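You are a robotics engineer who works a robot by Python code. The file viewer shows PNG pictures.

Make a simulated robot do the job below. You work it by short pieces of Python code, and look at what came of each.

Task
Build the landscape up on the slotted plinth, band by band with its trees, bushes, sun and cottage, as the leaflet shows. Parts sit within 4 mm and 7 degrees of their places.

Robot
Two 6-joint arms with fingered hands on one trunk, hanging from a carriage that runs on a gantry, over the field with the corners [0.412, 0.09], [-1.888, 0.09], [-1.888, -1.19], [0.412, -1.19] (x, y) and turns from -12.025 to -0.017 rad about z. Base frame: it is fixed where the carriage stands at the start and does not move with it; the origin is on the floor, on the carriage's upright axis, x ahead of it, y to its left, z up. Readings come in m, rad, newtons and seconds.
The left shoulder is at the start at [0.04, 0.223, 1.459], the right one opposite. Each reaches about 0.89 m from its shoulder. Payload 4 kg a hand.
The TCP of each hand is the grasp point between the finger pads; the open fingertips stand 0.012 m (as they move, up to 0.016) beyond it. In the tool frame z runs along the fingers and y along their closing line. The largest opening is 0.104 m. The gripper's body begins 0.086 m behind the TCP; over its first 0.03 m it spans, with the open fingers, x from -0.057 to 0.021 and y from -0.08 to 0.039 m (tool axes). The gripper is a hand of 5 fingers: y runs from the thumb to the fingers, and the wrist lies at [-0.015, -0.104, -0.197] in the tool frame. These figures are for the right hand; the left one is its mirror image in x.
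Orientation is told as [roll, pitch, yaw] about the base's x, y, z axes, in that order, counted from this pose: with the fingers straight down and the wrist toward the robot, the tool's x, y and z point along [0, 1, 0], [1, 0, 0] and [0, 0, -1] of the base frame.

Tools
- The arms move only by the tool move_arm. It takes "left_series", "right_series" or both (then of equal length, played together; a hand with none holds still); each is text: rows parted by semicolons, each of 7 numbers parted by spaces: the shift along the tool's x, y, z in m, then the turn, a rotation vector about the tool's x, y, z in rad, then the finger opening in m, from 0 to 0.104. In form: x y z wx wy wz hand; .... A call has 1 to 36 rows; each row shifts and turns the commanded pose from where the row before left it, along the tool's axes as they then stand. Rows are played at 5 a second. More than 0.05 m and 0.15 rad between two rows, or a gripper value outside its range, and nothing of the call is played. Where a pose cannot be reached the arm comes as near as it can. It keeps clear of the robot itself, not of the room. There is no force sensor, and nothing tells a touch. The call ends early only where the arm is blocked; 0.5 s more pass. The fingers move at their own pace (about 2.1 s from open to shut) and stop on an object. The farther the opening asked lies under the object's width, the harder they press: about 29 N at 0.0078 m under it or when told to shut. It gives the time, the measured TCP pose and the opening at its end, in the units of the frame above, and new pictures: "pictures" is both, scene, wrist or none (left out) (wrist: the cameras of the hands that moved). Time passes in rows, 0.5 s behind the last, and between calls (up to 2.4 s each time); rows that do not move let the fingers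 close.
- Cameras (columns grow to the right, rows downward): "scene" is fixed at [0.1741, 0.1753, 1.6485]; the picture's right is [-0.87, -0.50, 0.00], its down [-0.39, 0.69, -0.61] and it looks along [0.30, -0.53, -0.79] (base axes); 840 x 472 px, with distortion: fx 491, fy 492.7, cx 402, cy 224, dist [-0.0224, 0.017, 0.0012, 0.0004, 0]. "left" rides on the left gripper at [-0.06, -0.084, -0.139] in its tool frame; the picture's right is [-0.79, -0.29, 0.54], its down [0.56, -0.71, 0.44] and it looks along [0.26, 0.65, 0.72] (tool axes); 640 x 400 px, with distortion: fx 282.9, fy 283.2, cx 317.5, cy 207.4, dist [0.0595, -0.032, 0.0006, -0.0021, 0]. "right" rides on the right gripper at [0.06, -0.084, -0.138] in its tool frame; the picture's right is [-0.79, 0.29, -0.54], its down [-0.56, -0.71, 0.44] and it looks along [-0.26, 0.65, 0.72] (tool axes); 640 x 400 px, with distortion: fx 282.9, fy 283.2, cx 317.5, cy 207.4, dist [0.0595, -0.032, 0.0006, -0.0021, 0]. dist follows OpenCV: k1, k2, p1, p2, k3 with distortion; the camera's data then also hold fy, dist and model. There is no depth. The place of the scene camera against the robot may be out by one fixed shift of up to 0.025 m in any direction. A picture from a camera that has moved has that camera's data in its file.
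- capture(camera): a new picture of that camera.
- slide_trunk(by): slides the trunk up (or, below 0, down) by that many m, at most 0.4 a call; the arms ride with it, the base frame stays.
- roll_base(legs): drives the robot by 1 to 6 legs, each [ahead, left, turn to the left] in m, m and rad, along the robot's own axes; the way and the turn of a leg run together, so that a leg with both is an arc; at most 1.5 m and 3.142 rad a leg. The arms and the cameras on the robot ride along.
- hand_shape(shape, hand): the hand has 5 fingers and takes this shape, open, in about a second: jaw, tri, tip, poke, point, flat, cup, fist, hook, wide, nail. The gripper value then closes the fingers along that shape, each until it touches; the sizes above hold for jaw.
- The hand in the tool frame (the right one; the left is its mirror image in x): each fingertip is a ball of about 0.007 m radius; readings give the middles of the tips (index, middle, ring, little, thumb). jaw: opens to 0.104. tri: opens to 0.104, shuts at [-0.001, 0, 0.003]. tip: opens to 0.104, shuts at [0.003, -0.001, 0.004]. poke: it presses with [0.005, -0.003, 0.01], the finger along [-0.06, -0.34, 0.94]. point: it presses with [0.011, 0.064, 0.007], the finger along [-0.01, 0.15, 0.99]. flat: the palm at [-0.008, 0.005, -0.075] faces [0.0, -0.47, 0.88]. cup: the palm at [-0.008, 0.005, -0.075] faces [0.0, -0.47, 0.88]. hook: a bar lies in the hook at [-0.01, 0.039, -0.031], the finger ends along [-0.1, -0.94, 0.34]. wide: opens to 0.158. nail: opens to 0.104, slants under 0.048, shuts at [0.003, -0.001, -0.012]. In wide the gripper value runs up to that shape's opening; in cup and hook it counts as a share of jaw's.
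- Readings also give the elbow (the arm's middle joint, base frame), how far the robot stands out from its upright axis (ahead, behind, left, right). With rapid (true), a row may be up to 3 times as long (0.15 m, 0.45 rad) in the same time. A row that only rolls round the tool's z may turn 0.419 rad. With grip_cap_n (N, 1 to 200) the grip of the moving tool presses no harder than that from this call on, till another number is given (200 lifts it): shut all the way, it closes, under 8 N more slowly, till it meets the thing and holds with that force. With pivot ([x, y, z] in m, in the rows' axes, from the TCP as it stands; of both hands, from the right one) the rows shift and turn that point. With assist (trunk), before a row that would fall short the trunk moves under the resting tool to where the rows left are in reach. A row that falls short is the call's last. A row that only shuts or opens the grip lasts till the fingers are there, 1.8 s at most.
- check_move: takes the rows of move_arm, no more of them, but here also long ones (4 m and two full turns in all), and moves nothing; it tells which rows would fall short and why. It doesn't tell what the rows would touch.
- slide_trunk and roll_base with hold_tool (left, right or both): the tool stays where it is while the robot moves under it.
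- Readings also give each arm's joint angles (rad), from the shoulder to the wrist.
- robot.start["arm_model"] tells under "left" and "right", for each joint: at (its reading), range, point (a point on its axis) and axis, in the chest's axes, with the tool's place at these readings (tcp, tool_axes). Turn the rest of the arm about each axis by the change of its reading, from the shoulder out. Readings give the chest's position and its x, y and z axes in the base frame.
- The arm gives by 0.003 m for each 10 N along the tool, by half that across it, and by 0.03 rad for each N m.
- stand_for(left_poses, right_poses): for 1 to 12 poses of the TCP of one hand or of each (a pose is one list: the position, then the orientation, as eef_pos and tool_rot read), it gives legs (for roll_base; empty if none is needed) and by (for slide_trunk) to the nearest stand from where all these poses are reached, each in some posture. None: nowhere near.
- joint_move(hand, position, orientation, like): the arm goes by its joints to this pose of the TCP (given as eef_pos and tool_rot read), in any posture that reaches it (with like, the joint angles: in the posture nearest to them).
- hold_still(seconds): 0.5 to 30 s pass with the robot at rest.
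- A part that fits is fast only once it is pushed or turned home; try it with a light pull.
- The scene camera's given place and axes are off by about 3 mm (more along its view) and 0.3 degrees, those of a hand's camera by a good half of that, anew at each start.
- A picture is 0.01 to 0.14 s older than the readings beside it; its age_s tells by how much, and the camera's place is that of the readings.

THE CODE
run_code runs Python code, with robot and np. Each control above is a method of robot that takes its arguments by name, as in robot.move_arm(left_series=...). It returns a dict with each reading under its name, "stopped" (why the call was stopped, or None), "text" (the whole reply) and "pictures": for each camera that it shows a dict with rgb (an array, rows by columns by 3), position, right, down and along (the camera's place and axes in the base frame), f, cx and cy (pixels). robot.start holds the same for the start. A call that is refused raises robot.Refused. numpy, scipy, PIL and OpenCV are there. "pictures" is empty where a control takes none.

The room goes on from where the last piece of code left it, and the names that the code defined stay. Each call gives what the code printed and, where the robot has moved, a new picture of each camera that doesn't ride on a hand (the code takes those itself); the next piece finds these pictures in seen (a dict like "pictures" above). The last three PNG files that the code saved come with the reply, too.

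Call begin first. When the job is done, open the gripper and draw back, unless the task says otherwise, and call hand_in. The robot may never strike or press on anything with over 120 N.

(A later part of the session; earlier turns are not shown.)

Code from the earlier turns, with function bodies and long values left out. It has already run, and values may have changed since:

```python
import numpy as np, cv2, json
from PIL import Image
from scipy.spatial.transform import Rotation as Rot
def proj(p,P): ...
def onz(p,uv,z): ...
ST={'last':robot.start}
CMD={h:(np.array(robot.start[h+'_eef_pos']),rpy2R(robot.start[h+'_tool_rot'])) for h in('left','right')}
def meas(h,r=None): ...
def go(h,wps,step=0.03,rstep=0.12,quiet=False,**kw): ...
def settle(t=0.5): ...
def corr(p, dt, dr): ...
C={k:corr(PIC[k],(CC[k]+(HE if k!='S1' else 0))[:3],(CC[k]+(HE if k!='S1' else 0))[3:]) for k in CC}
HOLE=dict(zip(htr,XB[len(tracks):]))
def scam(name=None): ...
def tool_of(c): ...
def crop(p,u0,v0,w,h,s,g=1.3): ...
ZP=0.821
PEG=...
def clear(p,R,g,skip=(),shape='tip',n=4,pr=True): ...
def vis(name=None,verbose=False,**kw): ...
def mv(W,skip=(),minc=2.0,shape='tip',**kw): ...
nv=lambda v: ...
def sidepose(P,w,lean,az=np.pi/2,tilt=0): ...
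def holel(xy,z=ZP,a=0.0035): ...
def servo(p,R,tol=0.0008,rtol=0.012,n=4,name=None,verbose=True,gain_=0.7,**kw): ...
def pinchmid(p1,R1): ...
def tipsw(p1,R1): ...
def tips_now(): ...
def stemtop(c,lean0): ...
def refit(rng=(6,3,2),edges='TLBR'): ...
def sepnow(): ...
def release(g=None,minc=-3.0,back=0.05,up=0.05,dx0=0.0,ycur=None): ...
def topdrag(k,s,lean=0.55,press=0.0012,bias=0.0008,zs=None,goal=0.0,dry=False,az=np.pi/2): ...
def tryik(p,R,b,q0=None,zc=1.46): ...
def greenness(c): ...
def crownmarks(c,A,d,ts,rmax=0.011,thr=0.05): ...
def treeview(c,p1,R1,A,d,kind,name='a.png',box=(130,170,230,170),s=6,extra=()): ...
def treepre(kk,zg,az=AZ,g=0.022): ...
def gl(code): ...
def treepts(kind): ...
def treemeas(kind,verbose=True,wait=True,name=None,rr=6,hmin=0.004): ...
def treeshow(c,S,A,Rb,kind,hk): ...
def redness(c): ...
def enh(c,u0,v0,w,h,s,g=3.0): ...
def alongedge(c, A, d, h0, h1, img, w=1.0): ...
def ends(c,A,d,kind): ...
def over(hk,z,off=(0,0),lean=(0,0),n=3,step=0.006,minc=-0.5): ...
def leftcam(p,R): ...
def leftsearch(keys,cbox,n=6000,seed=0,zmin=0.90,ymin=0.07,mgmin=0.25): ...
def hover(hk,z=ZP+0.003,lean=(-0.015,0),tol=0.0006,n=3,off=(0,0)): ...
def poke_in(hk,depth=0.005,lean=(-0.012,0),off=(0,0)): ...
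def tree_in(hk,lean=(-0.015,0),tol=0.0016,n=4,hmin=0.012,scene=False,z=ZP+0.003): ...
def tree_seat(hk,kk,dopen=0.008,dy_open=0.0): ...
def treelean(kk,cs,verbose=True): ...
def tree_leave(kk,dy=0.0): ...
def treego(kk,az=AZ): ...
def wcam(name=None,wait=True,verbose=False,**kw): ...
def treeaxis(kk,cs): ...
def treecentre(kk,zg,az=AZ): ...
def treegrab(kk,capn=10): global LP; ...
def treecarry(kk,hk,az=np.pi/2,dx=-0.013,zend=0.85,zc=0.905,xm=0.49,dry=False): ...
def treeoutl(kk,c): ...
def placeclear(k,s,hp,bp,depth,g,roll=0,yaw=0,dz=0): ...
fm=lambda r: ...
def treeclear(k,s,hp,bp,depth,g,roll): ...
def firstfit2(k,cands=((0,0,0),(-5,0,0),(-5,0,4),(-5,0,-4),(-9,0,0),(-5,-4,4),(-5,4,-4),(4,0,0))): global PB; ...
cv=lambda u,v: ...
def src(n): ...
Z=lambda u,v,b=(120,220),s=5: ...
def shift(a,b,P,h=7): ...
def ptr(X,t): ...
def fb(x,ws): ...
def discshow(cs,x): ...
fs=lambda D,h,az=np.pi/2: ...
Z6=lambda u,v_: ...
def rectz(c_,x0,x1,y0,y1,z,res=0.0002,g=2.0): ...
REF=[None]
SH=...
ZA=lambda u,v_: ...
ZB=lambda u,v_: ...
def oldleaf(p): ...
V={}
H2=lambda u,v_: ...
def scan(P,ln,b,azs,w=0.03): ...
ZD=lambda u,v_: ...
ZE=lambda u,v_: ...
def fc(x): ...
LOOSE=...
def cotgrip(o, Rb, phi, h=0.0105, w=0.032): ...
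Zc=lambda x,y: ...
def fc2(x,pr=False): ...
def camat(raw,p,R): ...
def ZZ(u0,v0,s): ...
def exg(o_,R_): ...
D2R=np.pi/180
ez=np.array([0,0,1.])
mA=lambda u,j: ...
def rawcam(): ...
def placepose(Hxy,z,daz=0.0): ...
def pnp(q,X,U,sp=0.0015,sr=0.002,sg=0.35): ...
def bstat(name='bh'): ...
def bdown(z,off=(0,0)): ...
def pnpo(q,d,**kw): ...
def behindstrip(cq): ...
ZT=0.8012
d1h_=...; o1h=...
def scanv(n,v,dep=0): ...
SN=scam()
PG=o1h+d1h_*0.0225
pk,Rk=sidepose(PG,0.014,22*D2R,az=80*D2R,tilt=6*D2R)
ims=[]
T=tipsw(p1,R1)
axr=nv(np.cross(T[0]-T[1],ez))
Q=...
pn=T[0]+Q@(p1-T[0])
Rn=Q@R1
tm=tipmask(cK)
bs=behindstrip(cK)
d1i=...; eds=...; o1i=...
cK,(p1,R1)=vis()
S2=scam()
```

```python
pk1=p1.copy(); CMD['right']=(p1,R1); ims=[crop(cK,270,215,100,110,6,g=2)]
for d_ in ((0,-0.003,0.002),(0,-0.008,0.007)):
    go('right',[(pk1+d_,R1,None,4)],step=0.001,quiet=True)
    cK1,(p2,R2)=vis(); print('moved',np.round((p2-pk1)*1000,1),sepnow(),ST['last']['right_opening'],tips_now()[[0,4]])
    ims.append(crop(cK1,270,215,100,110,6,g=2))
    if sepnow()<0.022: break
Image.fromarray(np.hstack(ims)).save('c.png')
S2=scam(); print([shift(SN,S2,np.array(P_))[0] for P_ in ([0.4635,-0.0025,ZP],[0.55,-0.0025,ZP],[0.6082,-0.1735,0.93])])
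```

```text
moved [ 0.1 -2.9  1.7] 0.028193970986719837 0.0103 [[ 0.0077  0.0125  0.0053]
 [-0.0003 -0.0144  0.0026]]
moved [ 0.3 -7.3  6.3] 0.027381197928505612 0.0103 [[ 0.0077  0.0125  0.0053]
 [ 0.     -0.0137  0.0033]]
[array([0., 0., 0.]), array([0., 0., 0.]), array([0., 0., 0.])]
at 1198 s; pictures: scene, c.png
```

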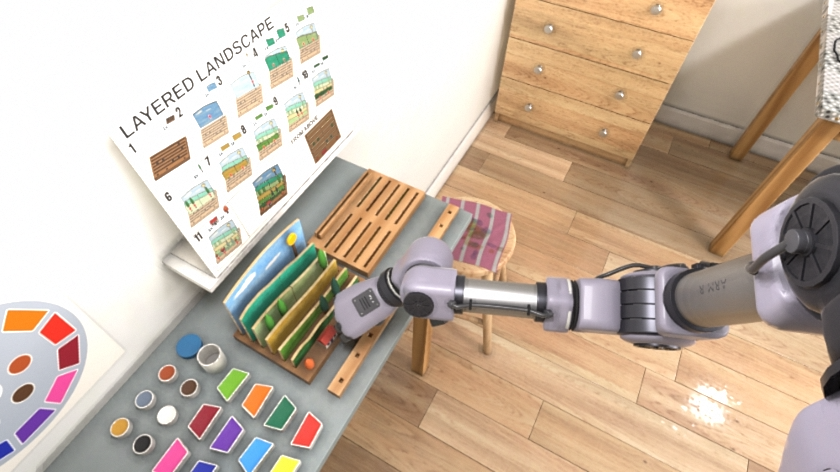

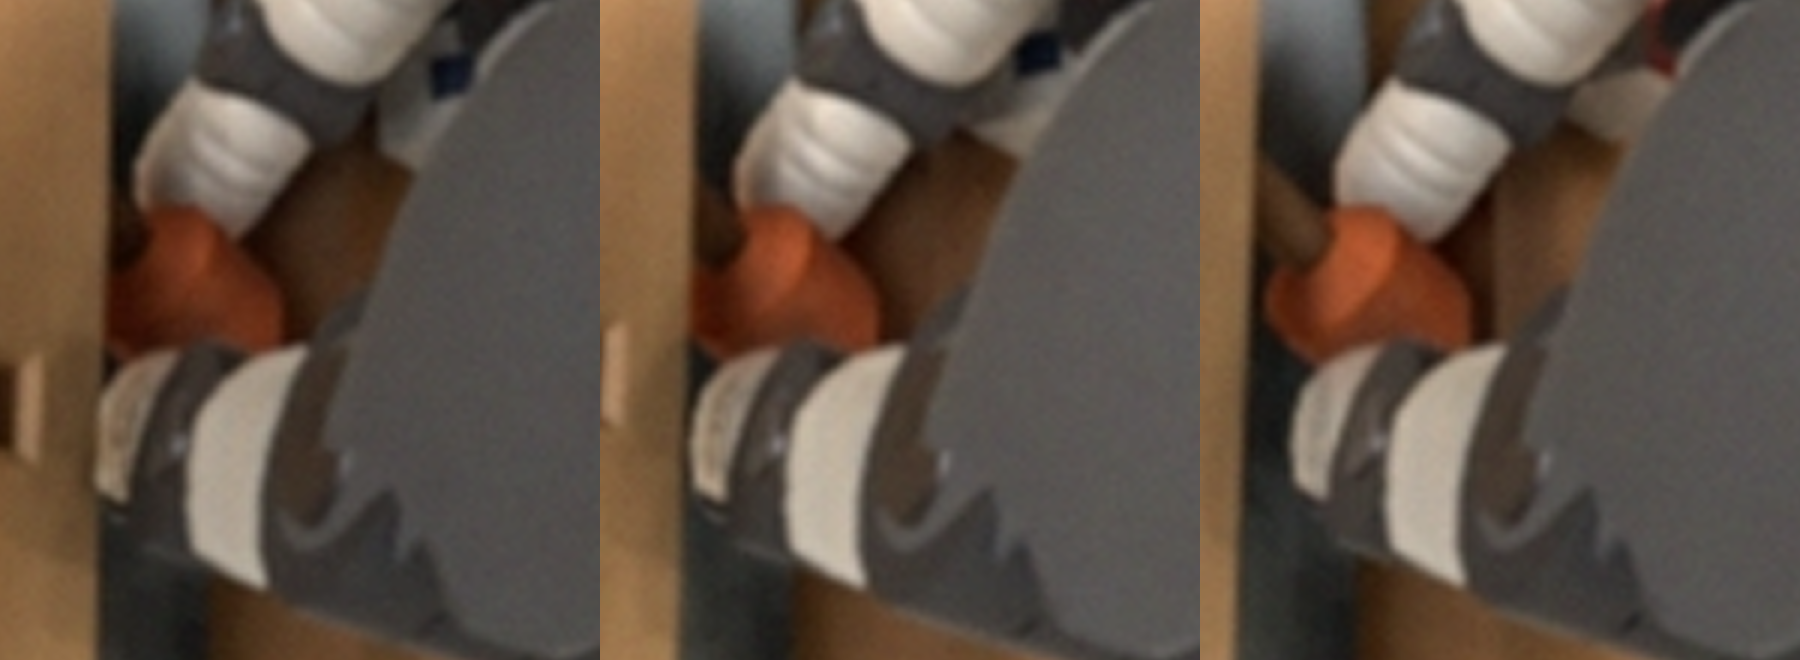

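```python
go('right',[(pk1+[0,-0.016,0.015],R1,None,1),(pk1+[-0.001,-0.022,0.027],R1,None,4)],step=0.0015,quiet=True)
cK2,(p2,R2)=vis(); print('moved',np.round((p2-pk1)*1000,1),sepnow(),ST['last']['right_opening'],tips_now()[[0,4]],cK2.get('ny'))
LOOSE['bush1']=None
dg=nv([np.cos(-29*D2R),np.sin(-29*D2R),0.06]); og=np.array([0.4517,-0.1145,0.8087])+(p2-pk1)-dg*0.022
pm=pinchmid(p2,R2); T=tipsw(p2,R2)
o1j,d1j,cc,eds=bushfit([cK2],og,dg,so=(0.0012,0.002,0.0008),sd=0.12,sc=1e-5,masks=[tipmask(cK2)],rng=4)
print(np.degrees(np.arctan2(d1j[1],d1j[0])),np.degrees(np.arcsin(d1j[2])),(T-o1j)@d1j,np.linalg.norm(np.cross(T-o1j,d1j),axis=1))
Image.fromarray(np.hstack([bushshow(cK2,og,dg,w=100,s=8,g=2),bushshow(cK2,o1j,d1j,eds[0],w=100,s=8,extra=[T],g=2)])).save('c.png')
```

```text
moved [ -0.7 -21.3  26.3] 0.019740567367732872 0.0046 [[ 0.0063  0.0082  0.0039]
 [ 0.0003 -0.0106  0.0034]] 5
bushfit o [ 0.4326 -0.1256  0.8339] d [ 0.8615 -0.5049  0.0544] cam [-0. -0. -0.] n [(0, 22)] rms [1.18]
-30.3746702824917 3.1164629419953513 [0.0174 0.0246] [0.0094 0.0095]
at 1203 s; pictures: scene, c.png
```

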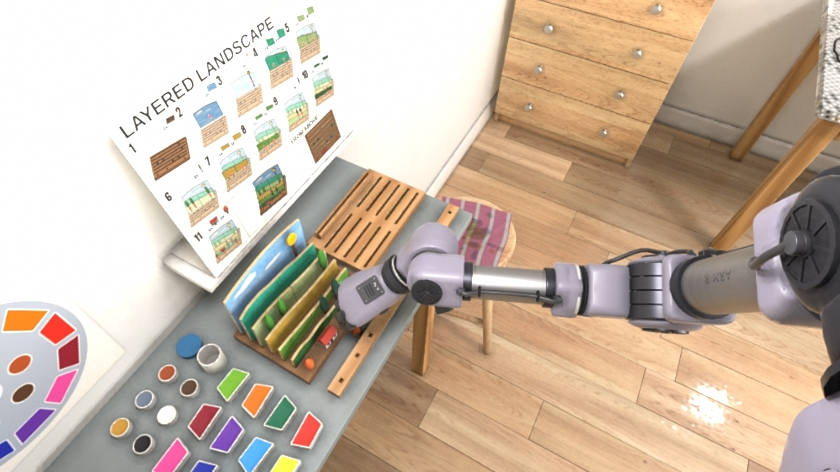

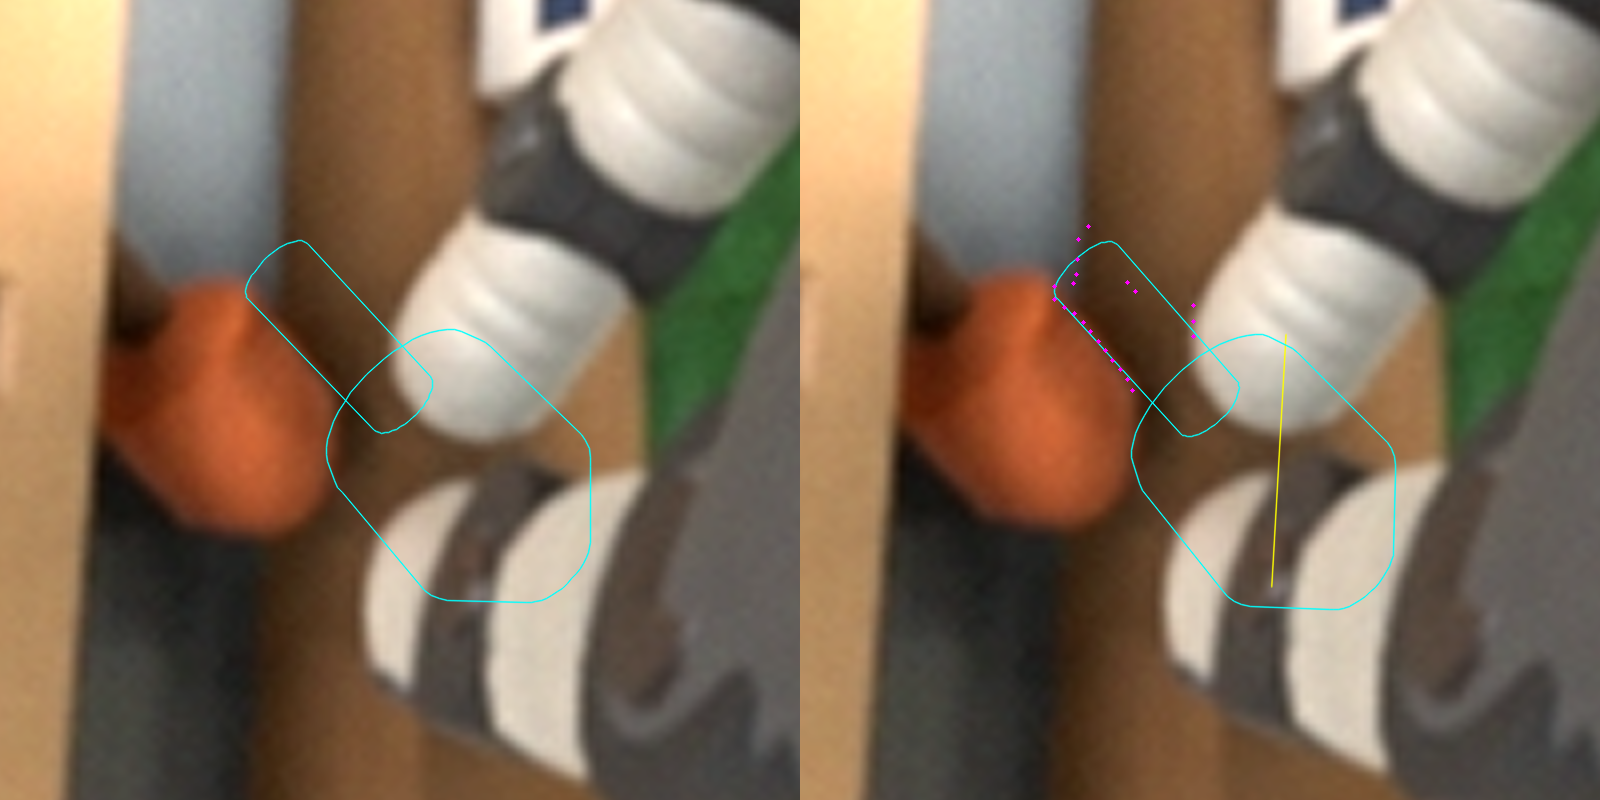

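```python
CMD['right']=(p2,R2)
go('right',[(p2+[-0.004,0.006,0.018],R2,0.0205,3)],step=0.008,quiet=True)
cS,(p1,R1)=vis('slip2',verbose=True); CMD['right']=(p1,R1)
Zs=ZZ(0,0,1)
from scipy.ndimage import label
def findbush(cq,near):
    rd=redness(cq); m=(rd>0.3)&(cq['rgb'][...,0]>70); lab,n=label(m); u0=proj(cq,near)[0]; best=None
    for i in range(1,n+1):
        yy,xx=np.nonzero(lab==i)
        if len(xx)>120:
            u=np.array([xx.mean(),yy.mean()]); dd=np.linalg.norm(u-u0)
            if best is None or dd<best[0]: best=(dd,u)
    return onz(cq,best[1],near[2])
cg=findbush(cS,np.array([0.451,-0.125,0.8087])); print(cg)
dg=nv([np.cos(-32*D2R),np.sin(-32*D2R),0.06]); tm=tipmask(cS); bs=behindstrip(cS)
o1j,d1j,cc,eds=bushfit([cS],cg-dg*0.023,dg,so=(0.002,0.003,0.0005),sd=0.12,sc=1e-5,masks=[lambda u,j:tm(u,j) or bs(u,j)],rng=4,extra=lambda o,d:[((o+d*0.022)[2]-0.8086)/0.0004,(d[2]-0.065)/0.02])
print('crown',o1j+d1j*0.022,np.degrees(np.arctan2(d1j[1],d1j[0]))); LOOSE['bush1']=(o1j,d1j)
Image.fromarray(bushshow(cS,o1j,d1j,eds[0],w=100,s=8,g=2)).save('c.png')
Image.fromarray(crop(cS,140,100,280,300,3)).save('b.png')
S2=scam(); print([shift(SN,S2,np.array(P_))[0] for P_ in ([0.4635,-0.0025,ZP],[0.55,-0.0025,ZP],[0.6082,-0.1735,0.93])])
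print([np.round(v['pos'],4) for v in PEG.values()]); print({k_:np.round(v,4) for k_,v in HOLE.items()})
```

```text
loc: leaf 0 holes ['b2'] slots 0 corr [ 0.6 -0.9  0.6  0.8  0.4 -0.2] rms 0.04 None
locref 5 [1.0, 1.0, 0.99, 0.98, 0.96] corr [ 0.1 -0.6 -0.6  0.1 -0.4  0.7] rms 0.13
[ 0.454  -0.1276  0.8087]
bushfit o [ 0.4324 -0.1145  0.8072] d [ 0.8237 -0.564   0.0588] cam [ 0. -0. -0.] n [(45, 2)] rms [0.56]
crown [ 0.4506 -0.1269  0.8085] -34.39827767093791
[array([0., 0., 0.]), array([0., 0., 0.]), array([0., 0., 0.])]
[array([ 0.6064, -0.1743]), array([ 0.5587, -0.1903]), array([ 0.5584, -0.0727]), array([ 0.5586, -0.0387]), array([ 0.511 , -0.1603]), array([ 0.5109, -0.1245])]
{'sun': array([ 0.6064, -0.1743,  0.8205]), 't1': array([ 0.5586, -0.0387,  0.8207]), 't2': array([ 0.5584, -0.0727,  0.8208]), 't3': array([ 0.5587, -0.1903,  0.8206]), 'd1': array([ 0.5109, -0.1245,  0.8207]), 'd2': array([ 0.511 , -0.1603,  0.8207]), 'b1': array([ 0.4769, -0.0265,  0.8205]), 'cot': array([ 0.4769, -0.0825,  0.8205]), 'b2': array([ 0.4768, -0.1923,  0.8207])}
at 1204 s; pictures: scene, c.png, b.png
```

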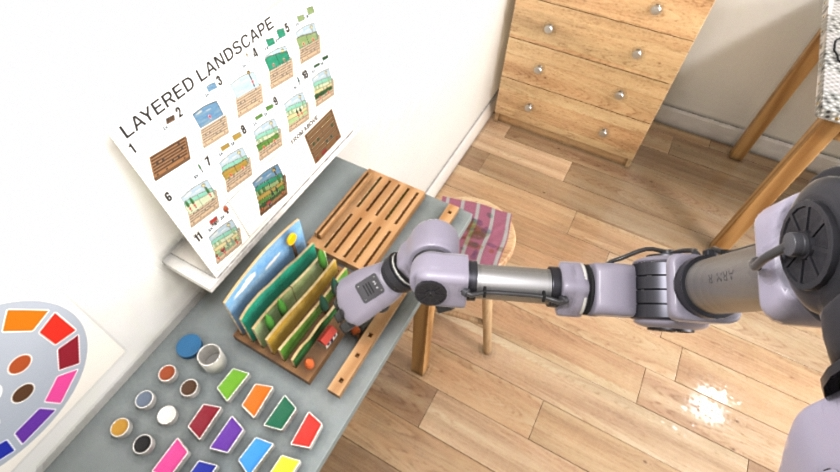

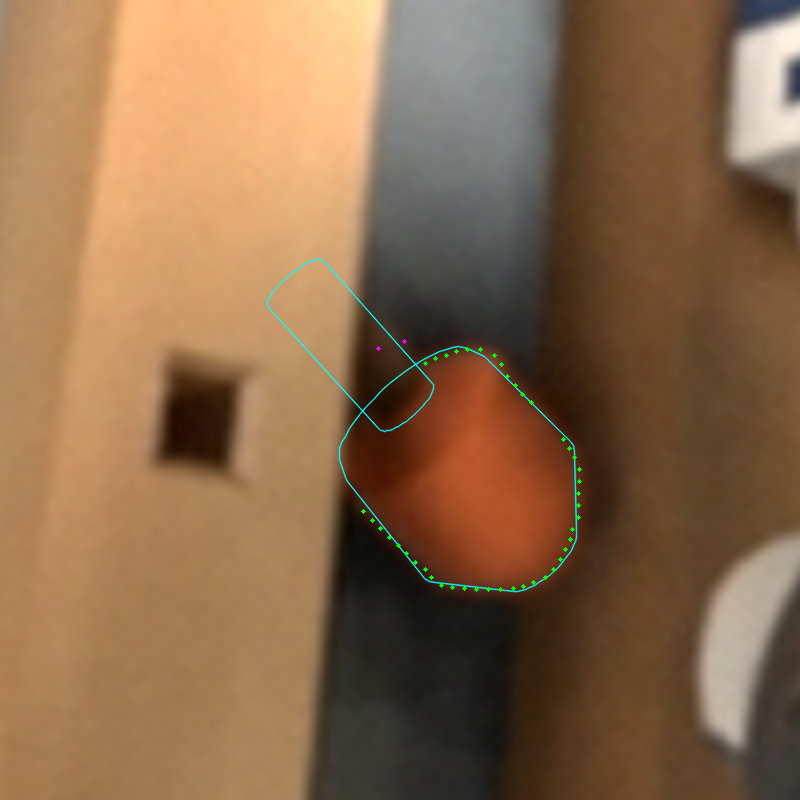

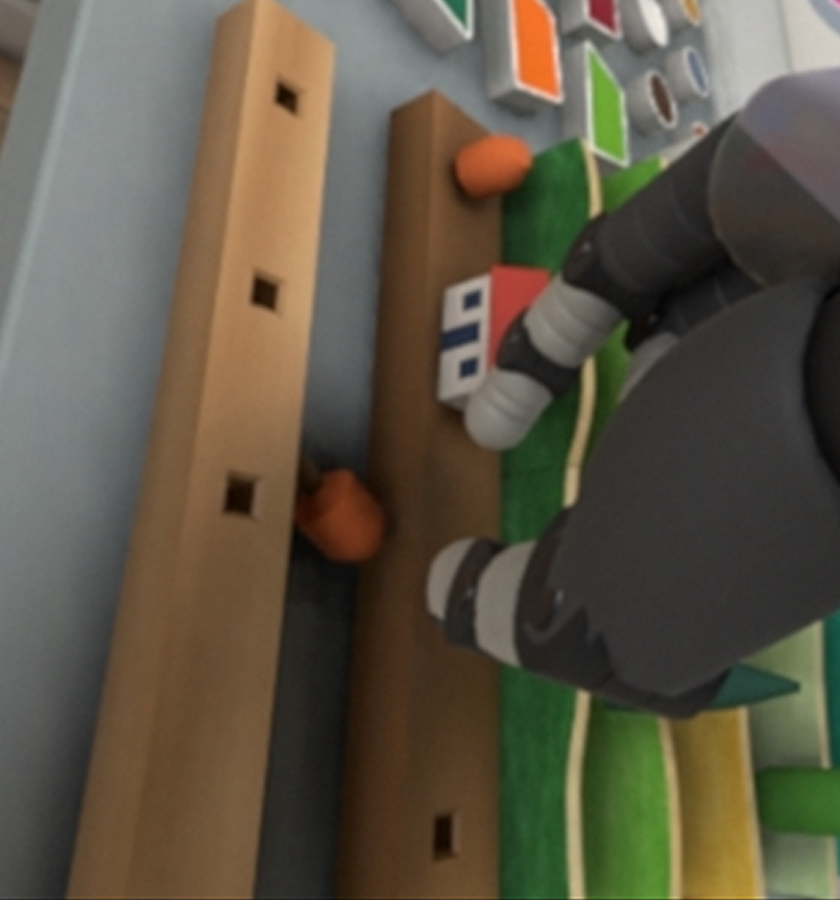

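```python
HOLE['b2']=HOLE['b2']+[0.001,0.0003,0]
setref(cS,[SH[0],SH[1],SH[2],[0.4063,-0.0098,0.817],[0.4299,-0.0095,0.817],HOLE['b2']])
PG=o1j+d1j*0.0228; PG[2]=0.8112; pk,Rk=sidepose(PG,0.014,18*D2R,az=83*D2R,tilt=4*D2R); print(PG)
clear(pk,Rk,0.0205,n=5)
for y in (-0.13,-0.16,-0.19,-0.22,-0.25): clear(pk+[0.0004*(-0.13-y)/0.09,y-PG[1],0],Rk,0.013,skip=('bush1',),n=4)
mv([(pk+[-0.002,0,0.03],Rk,0.0205,2)],minc=3,step=0.01,quiet=True)
cK=servo(pk+[0,0,0.012],Rk,tol=0.0007,n=3,step=0.006); p1,R1=tool_of(cK); print(cK.get('ny'),sepnow(),tipsw(p1,R1))
for dz in (0.005,0.0):
    c_,(p1,R1)=vis(); CMD['right']=(p1,R1)
    go('right',[(pk+[0,0,dz],Rk,None,4)],step=0.003,quiet=True); cK,(p1,R1)=vis(); print('err',np.round((p1-pk-[0,0,dz])*1000,1),cK.get('ny'),tipsw(p1,R1))
    assert np.linalg.norm(p1-pk-[0,0,dz])<0.002
im0=bushshow(cK,o1j,d1j,w=110,s=8,extra=[tipsw(p1,R1)],g=2)
go('right',[(None,None,0.006,12)],quiet=True,grip_cap_n=3); settle(1.5)
cK,(p1,R1)=vis(); print(sepnow(),ST['last']['right_opening'],tipsw(p1,R1))
Image.fromarray(np.hstack([im0,bushshow(cK,o1j,d1j,w=110,s=8,extra=[tipsw(p1,R1)],g=2)])).save('c.png')
S2=scam(); print([shift(SN,S2,np.array(P_))[0] for P_ in ([0.4635,-0.0025,ZP],[0.55,-0.0025,ZP],[0.6082,-0.1735,0.93])])
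```

```text
[ 0.4512 -0.1273  0.8112]
[(1.3, 'cot', 'middle1'), (1.4, 'bush1', 'index0'), (1.8, 'table', 'thumb0'), (2.3, 'strip', 'thumb0'), (2.8, 'plinth', 'index0')]
[(1.3, 'cot', 'middle1'), (2.0, 'table', 'index0'), (3.9, 'strip', 'thumb0'), (4.0, 'plinth', 'index0')]
[(2.0, 'table', 'index0'), (3.8, 'plinth', 'index0'), (3.8, 'strip', 'thumb0'), (15.5, 'd1', 'little1')]
[(2.0, 'table', 'index0'), (3.7, 'plinth', 'index0'), (3.7, 'strip', 'thumb0'), (20.7, 'dgR', 'ring1')]
[(2.0, 'table', 'index0'), (3.6, 'plinth', 'index0'), (3.6, 'strip', 'thumb0'), (22.1, 'dgR', 'ring1')]
[(2.0, 'table', 'index0'), (3.4, 'strip', 'thumb0'), (6.6, 'plinth', 'index0'), (28.5, 'dgR', 'ring1')]
path clearance (10.5, 'cot', 'index0')
 servo 0 err mm [ 0.3 -0.3  0.1] mrad [-3.3 -4.6  3.3]
5 0.03543388209045122 [[ 0.4545 -0.1101  0.8225]
 [ 0.448  -0.1449  0.824 ]]
err [ 1.   0.1 -0.2] 3 [[ 0.4551 -0.1097  0.8154]
 [ 0.4486 -0.1445  0.8166]]
err [-0.1 -0.4  0.8] 5 [[ 0.4541 -0.1102  0.8114]
 [ 0.4476 -0.145   0.8127]]
0.028776552955487908 0.0129 [[ 0.4538 -0.1125  0.8103]
 [ 0.449  -0.1407  0.8131]]
[array([0., 0., 0.]), array([0., 0., 0.]), array([0.2, 0.1, 0. ])]
at 1216 s; pictures: scene, c.png
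```

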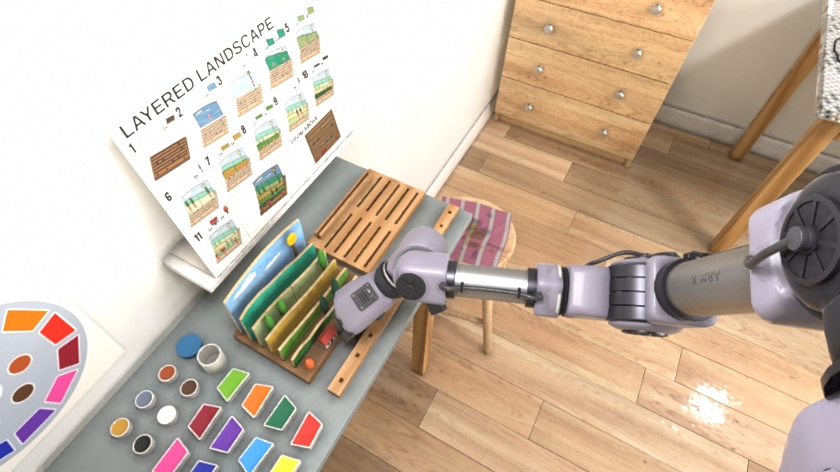

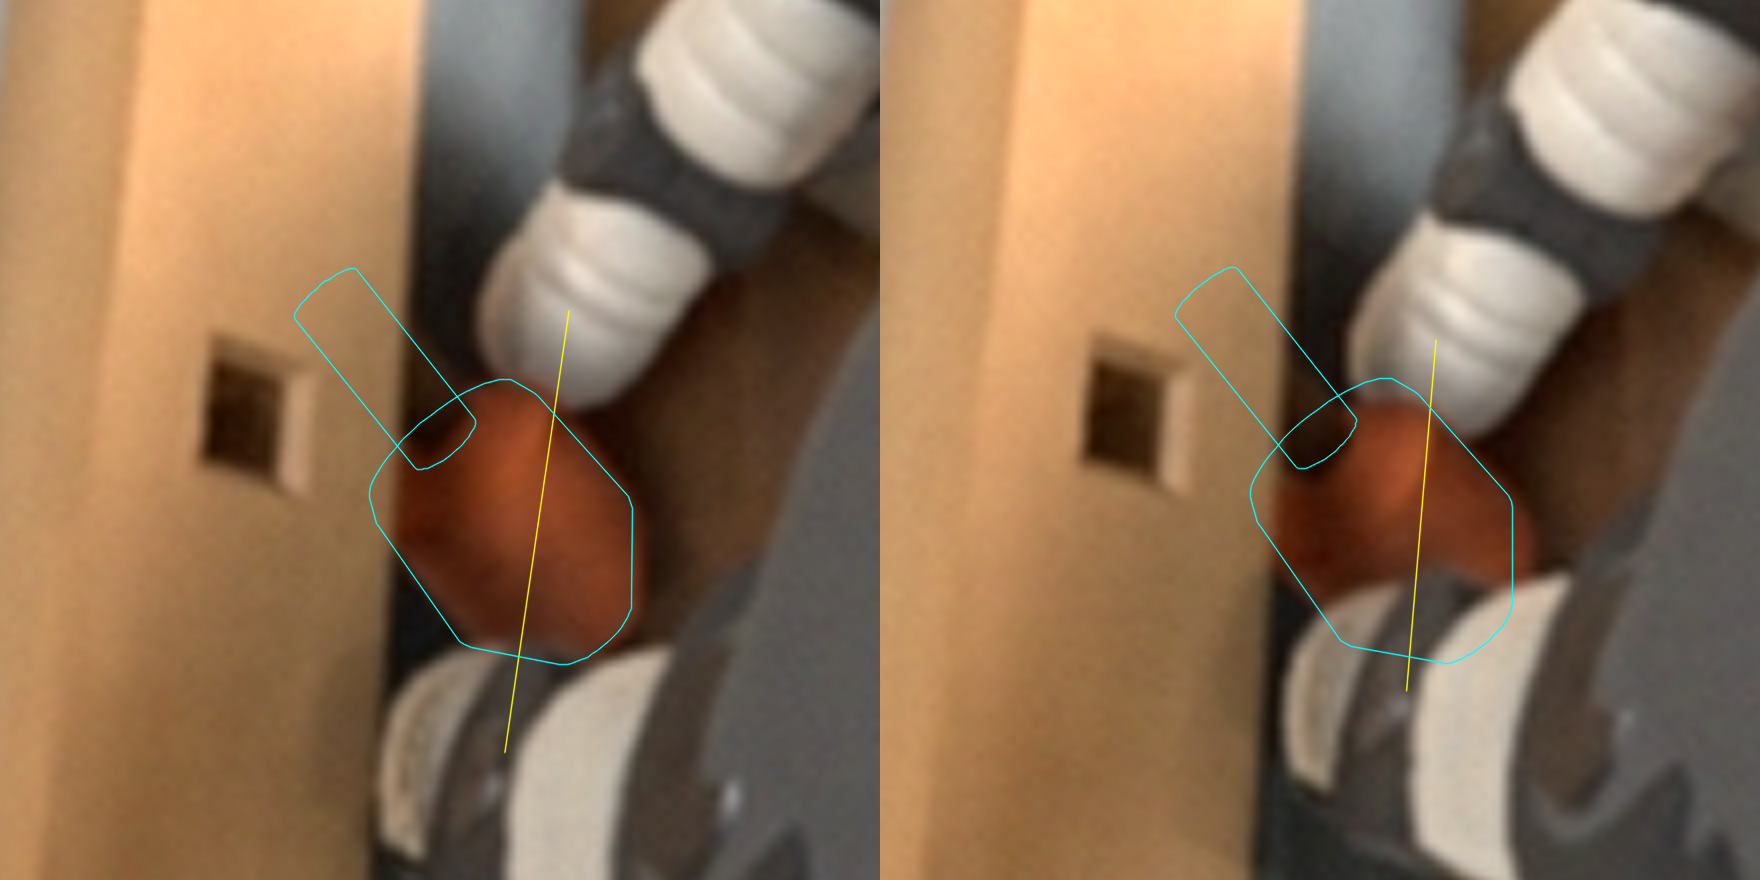

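```python
PLM=([0.4635,-0.0025,ZP],[0.55,-0.0025,ZP],[0.632,-0.0025,ZP])
def plmoved():
    S2=scam(); return np.array([shift(SN,S2,np.array(P_))[0][:2] for P_ in PLM])
RP=[SH[0],SH[1],SH[2],[0.4063,-0.0098,0.817],[0.4299,-0.0095,0.817],HOLE['b2']]
ims=[]
def slide(dy,dx=0.0):
    global cK,p1,R1
    CMD['right']=(p1,R1); tg=np.array([pk[0]+dx,pk[1]+dy,pk[2]+0.0001])
    go('right',[(tg,Rk,None,3)],step=0.002,quiet=True); cK,(p1,R1)=vis(); m=plmoved()
    print('err',np.round((p1-tg)*1000,1),'marks',cK.get('ny'),'sep',round(sepnow(),4),'tips',np.round(tipsw(p1,R1),4).tolist(),'plinth',np.abs(m).max())
    ims.append(crop(cK,265,215,100,110,5.5,g=2)); return sepnow()>0.023 and np.abs(m).max()<0.6 and np.linalg.norm(p1-tg)<0.003
for dy in (-0.015,-0.035,-0.06):
    if not slide(dy,0.0003): break
    if cK.get('ny',0)>=4: setref(cK,RP)
Image.fromarray(np.hstack(ims)).save('c.png'); Image.fromarray(crop(cK,140,50,280,350,3)).save('b.png')
```

```text
err [-0.5  0.7 -0.4] marks 6 sep 0.0274 tips [[0.4538, -0.1257, 0.8099], [0.4495, -0.1527, 0.812]] plinth 0.0
  (reference marks lost)
  (few marks: y taken from the last good fix, 2.0 mm)
err [ 1.4  0.1 -0.9] marks None sep 0.0274 tips [[0.4556, -0.1463, 0.8095], [0.4515, -0.1733, 0.8114]] plinth 0.3
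err [-0.4  0.2  3. ] marks 4 sep 0.027 tips [[0.4538, -0.1712, 0.8134], [0.4491, -0.1978, 0.8144]] plinth 0.3
at 1224 s; pictures: scene, c.png, b.png
```

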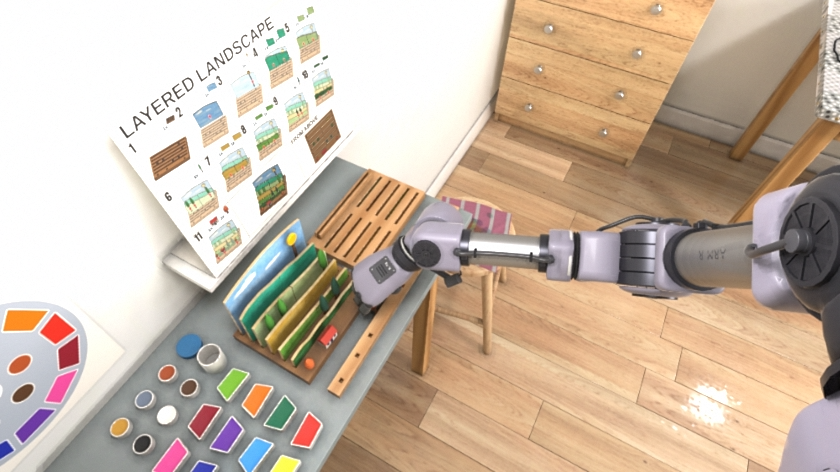

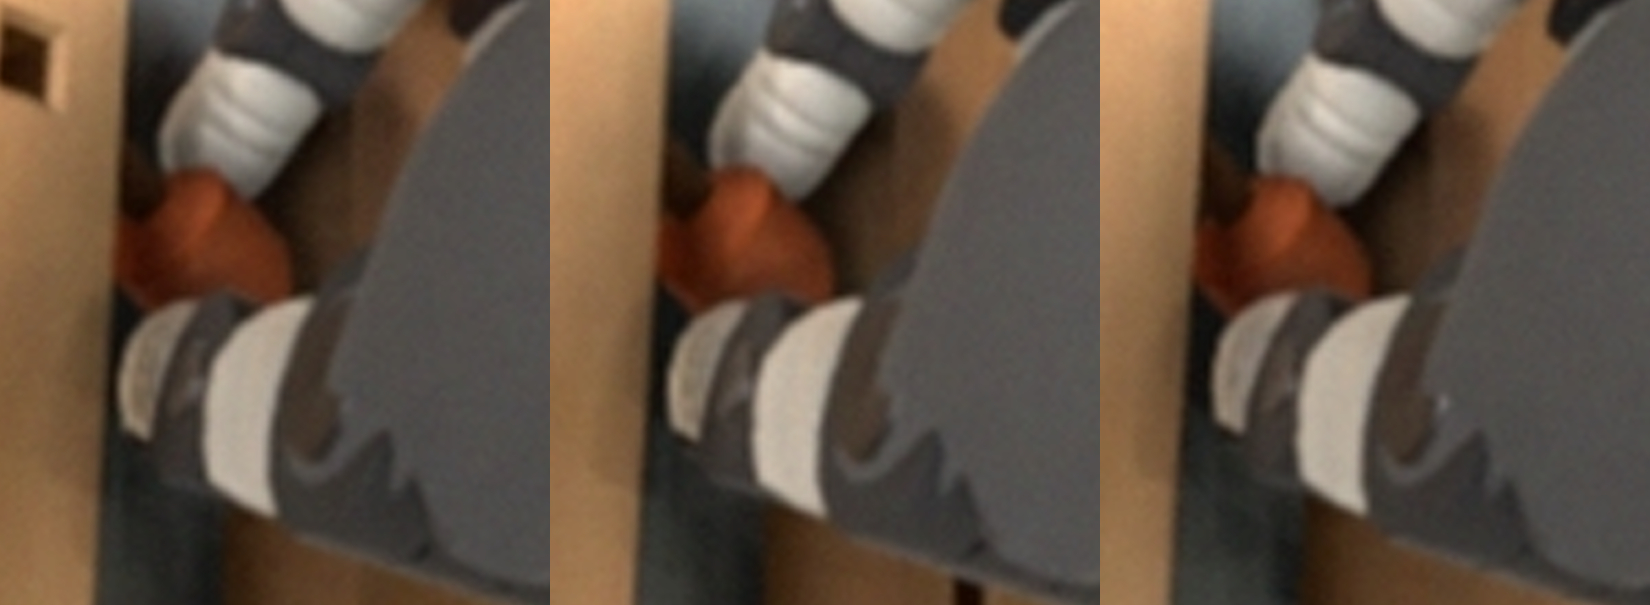

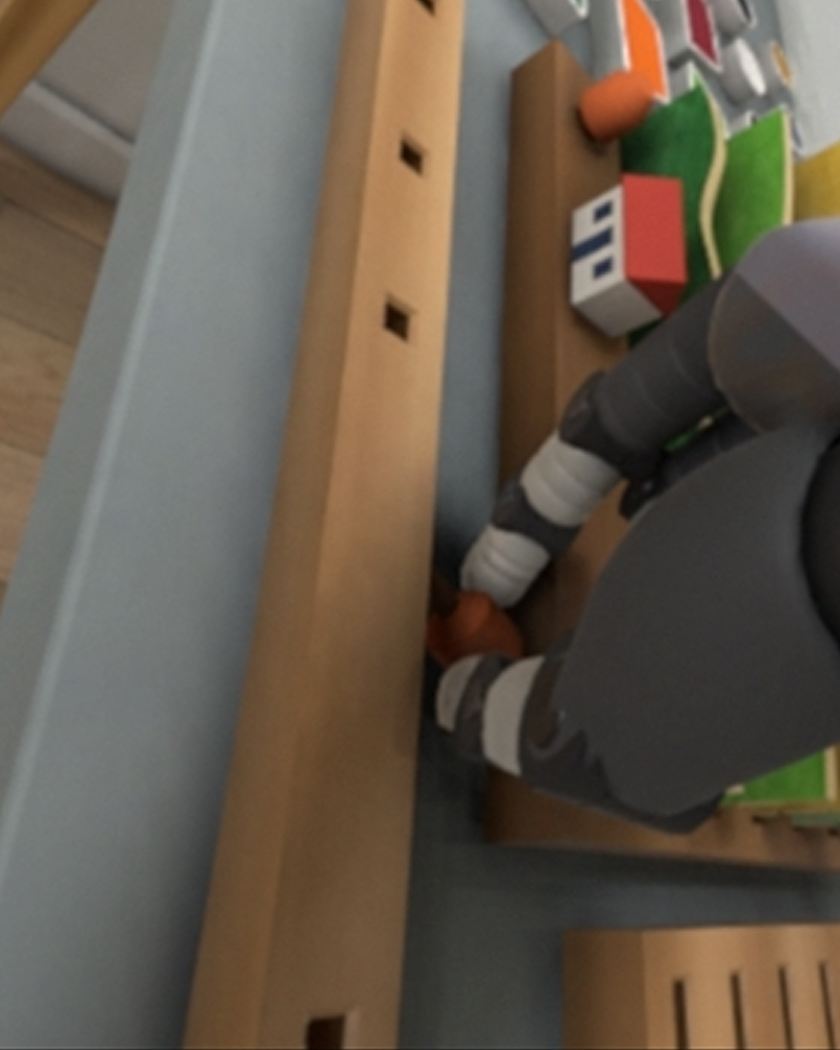

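```python
Zk=ZZ(140,50,3)
RP=[SH[1],SH[2],onz(cK,Zk(640,929),0.821),onz(cK,Zk(680,980),0.821),onz(cK,Zk(736,972),0.821),onz(cK,Zk(563,930),ZT),onz(cK,Zk(487,842),ZT),onz(cK,Zk(325,1020),0.817)]
print(np.array(RP)); setref(cK,RP); ims=[]
def slide(dy,dx=0.0,dz=0.0):
    global cK,p1,R1
    CMD['right']=(p1,R1); tg=np.array([pk[0]+dx,pk[1]+dy,pk[2]+dz]); e0=meas('right')[0]; p0=p1.copy()
    go('right',[(tg,Rk,None,3)],step=0.002,quiet=True); cK,(p1,R1)=vis(); m=plmoved()
    if cK.get('ny',0)<3: p1=p0+meas('right')[0]-e0; cK=camat(cK,p1,R1)
    print('err',np.round((p1-tg)*1000,1),'eef step',np.round((meas('right')[0]-e0-(tg-p0))*1000,1),'marks',cK.get('ny'),'sep',round(sepnow(),4),'tips',np.round(tipsw(p1,R1),4).tolist(),'plinth',np.abs(m).max())
    ims.append(crop(cK,265,215,100,110,5.5,g=2)); return sepnow()>0.023 and np.abs(m).max()<0.7 and np.linalg.norm(p1-tg)<0.003
for dy in (-0.066,-0.085,-0.105):
    if not slide(dy,0.0004): break
Image.fromarray(np.hstack(ims)).save('c.png'); Image.fromarray(crop(cK,140,50,280,350,3)).save('b.png')
```

```text
[[ 0.4184 -0.0852  0.817 ]
 [ 0.4189 -0.1293  0.817 ]
 [ 0.4916 -0.2368  0.821 ]
 [ 0.5056 -0.2459  0.821 ]
 [ 0.5298 -0.2454  0.821 ]
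 [ 0.4923 -0.2375  0.8012]
 [ 0.4674 -0.222   0.8012]
 [ 0.4187 -0.2467  0.817 ]]
err [-0.5  0.5  1.8] eef step [-2.3  0.4  0.8] marks 7 sep 0.0287 tips [[0.4542, -0.1755, 0.81], [0.4501, -0.2037, 0.8132]] plinth 0.3
err [0.3 0.3 0.2] eef step [ 1.  -0.1  0.6] marks 3 sep 0.0297 tips [[0.4549, -0.1948, 0.8084], [0.4506, -0.2238, 0.8129]] plinth 0.2
  (reference marks lost)
  (few marks: y taken from the last good fix, 1.5 mm)
err [0.1 1.  0.9] eef step [0.1 1.  0.9] marks None sep 0.0277 tips [[0.4543, -0.2158, 0.8109], [0.4502, -0.2431, 0.8136]] plinth 0.3
at 1232 s; pictures: scene, c.png, b.png
```

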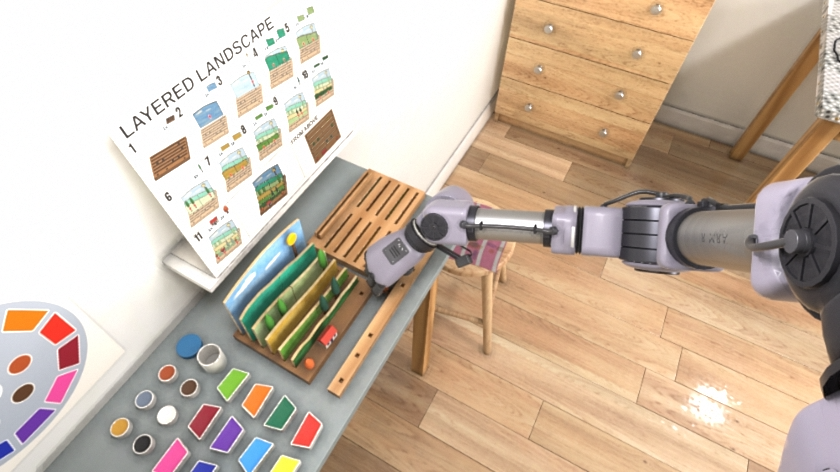

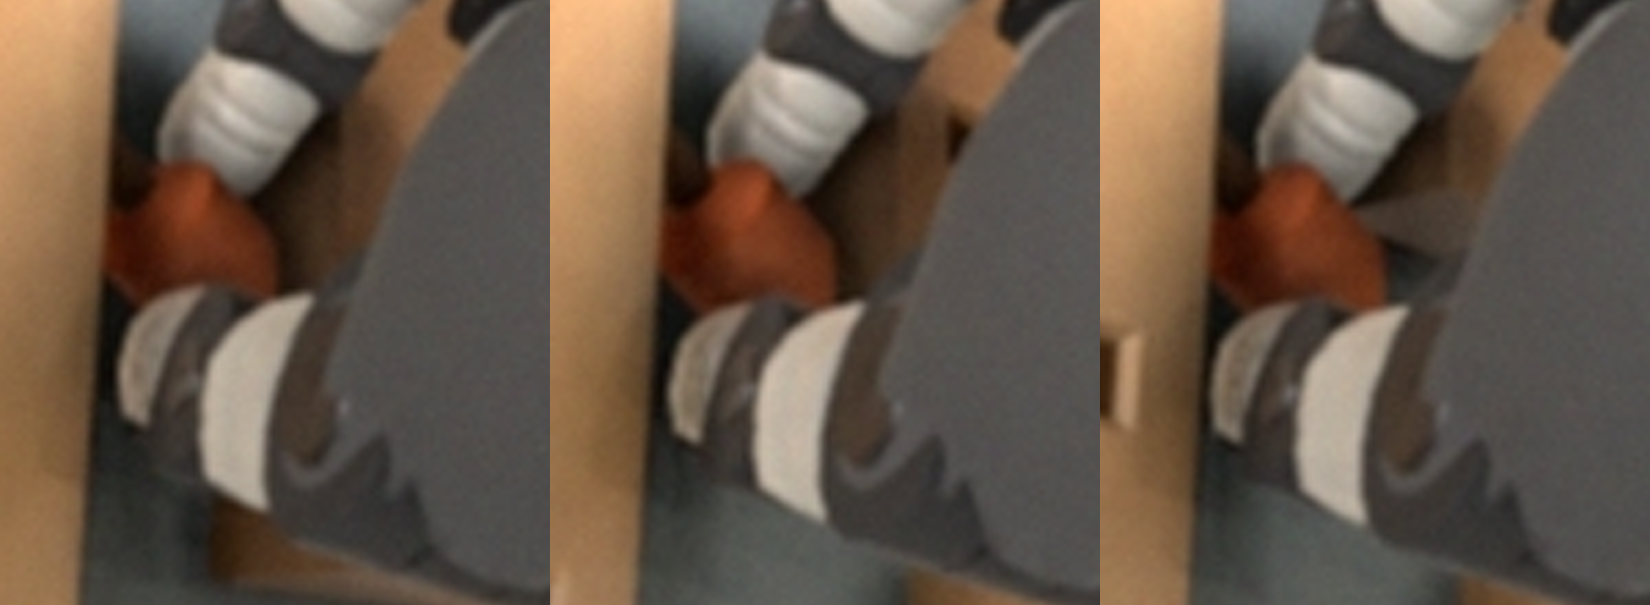

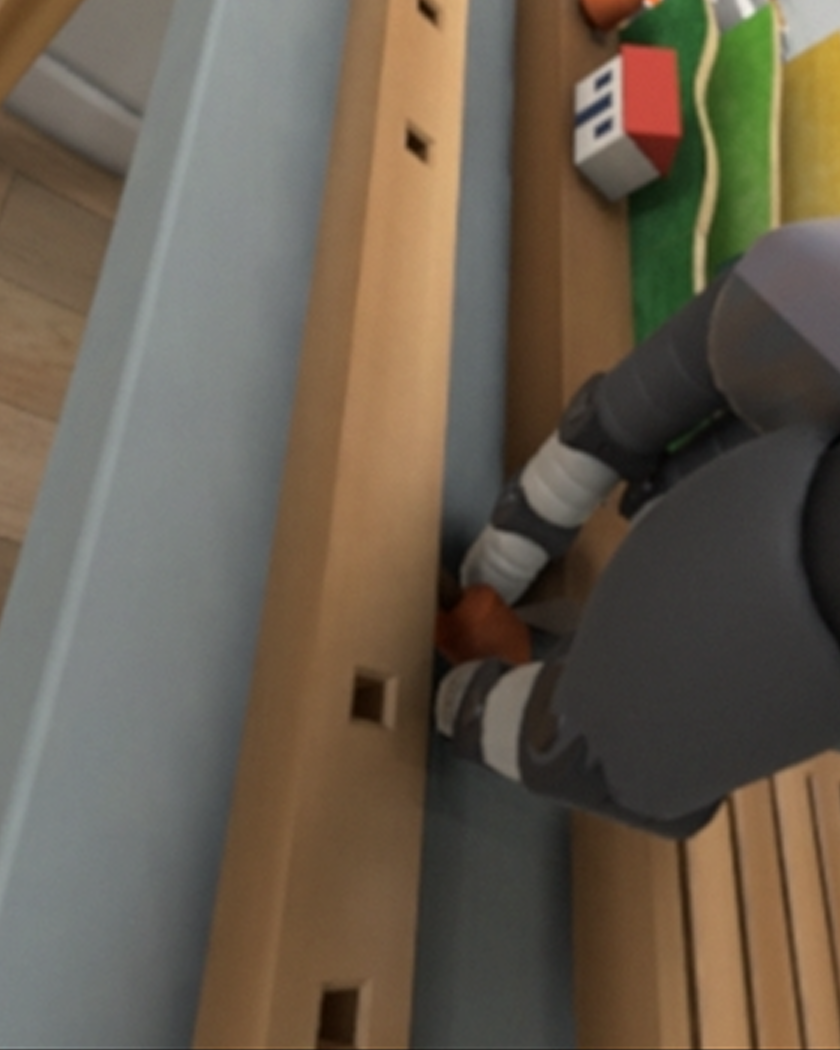

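```python
RP=[SH[1],SH[2],onz(cK,Zk(372,697),0.817),onz(cK,Zk(342,1015),0.817)]; print(np.array(RP)); setref(cK,RP); ims=[]
ok=slide(-0.128,0.001) and slide(-0.16,0.0135)
Image.fromarray(np.hstack(ims)).save('c.png')
CMD['right']=(p1,R1)
go('right',[(None,None,0.024,6)],quiet=True); settle(0.5); print(sepnow())
if sepnow()>0.034:
    go('right',[(p1+[-0.002,0,0.015],R1,None,1),(p1+[-0.008,0,0.05],R1,None,3)],step=0.008,quiet=True)
    cS,(p1,R1)=vis('wide',verbose=True); CMD['right']=(p1,R1)
    Image.fromarray(crop(cS,140,50,280,350,3)).save('b.png')
```

```text
[[ 0.4184 -0.0852  0.817 ]
 [ 0.4189 -0.1293  0.817 ]
 [ 0.4198 -0.248   0.817 ]
 [ 0.4201 -0.2902  0.817 ]]
  (reference marks lost)
  (few marks: y taken from the last good fix, 0.7 mm)
err [ 1.3 -1.7 -1.1] eef step [ 1.3 -1.7 -1.1] marks None sep 0.0278 tips [[0.4566, -0.2415, 0.8085], [0.4521, -0.2687, 0.8116]] plinth 0.3
  (reference marks lost)
  (few marks: y taken from the last good fix, 0.7 mm)
err [-0.1 -1.5 -0.8] eef step [-0.1 -1.5 -0.8] marks None sep 0.0269 tips [[0.4663, -0.275, 0.8091], [0.4623, -0.3015, 0.8115]] plinth 0.3
0.037010674135984065
loc: leaf 0 holes ['b2'] slots 0 corr [ 0.8 -1.3 -0.1  1.   0.6  0.2] rms 0.08 None
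  (few marks and no near fix)
at 1244 s; pictures: scene, c.png, b.png
```

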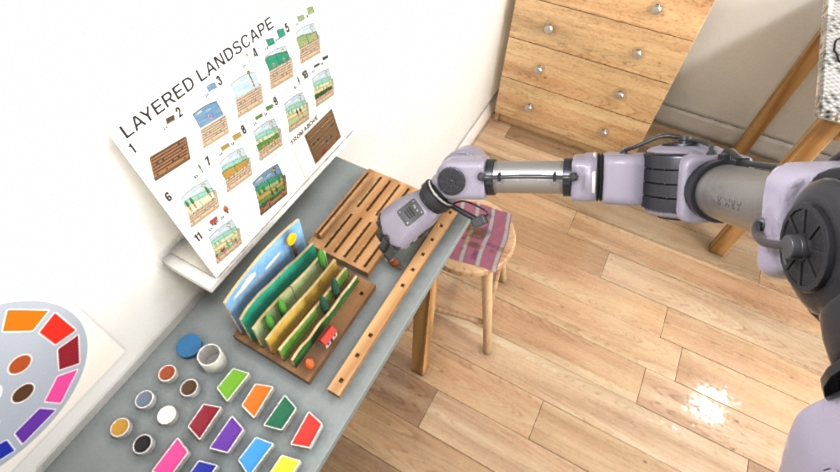

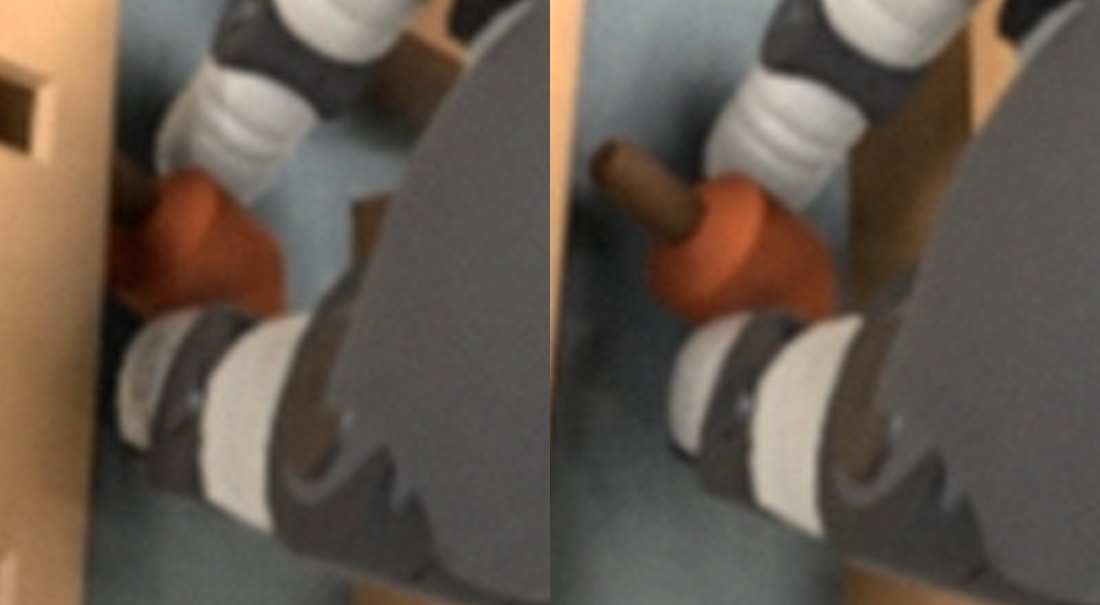

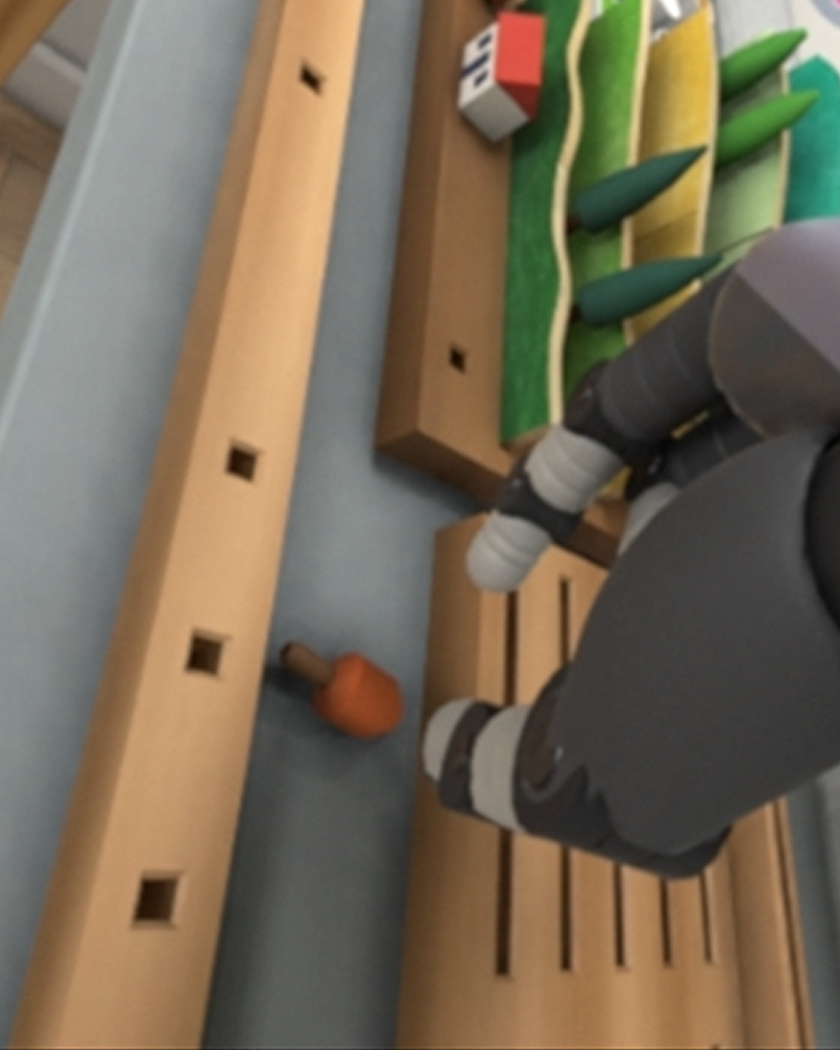

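```python
REF[0]=None; qB=corr(cS,np.zeros(3),np.zeros(3))
B1=np.array([0.464,-0.288,0.8087]); LOOSE['bush1']=(B1-np.array([0.022,0,0]),np.array([1.,0,0]))
mv([sidepose((0.45,-0.30,0.885),0.015,10*D2R,az=40*D2R)+(None,),sidepose((0.46,-0.325,0.885),0.015,0,az=0)+(None,3)],minc=5,step=0.02)
qA=rawcam(); C['wA']=qA
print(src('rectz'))
Image.fromarray(crop(qA,0,0,640,400,2.2)).save('b.png')
for n in ('sA','sC'):
    print(n,[np.round(proj(V[n],P_)[0]) for P_ in ([0.4198,-0.248,0.817],[0.4201,-0.2902,0.817],[0.5056,-0.2459,0.821])])
```

```text
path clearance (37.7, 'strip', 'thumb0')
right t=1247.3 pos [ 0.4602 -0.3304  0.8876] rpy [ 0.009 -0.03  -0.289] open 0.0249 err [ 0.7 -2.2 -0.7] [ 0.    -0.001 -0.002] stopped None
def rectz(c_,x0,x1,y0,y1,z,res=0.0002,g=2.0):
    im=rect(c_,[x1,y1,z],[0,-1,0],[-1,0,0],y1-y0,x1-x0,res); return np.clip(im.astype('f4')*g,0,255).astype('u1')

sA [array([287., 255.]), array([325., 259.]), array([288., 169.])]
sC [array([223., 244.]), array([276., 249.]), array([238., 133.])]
at 1248 s; pictures: scene, b.png
```

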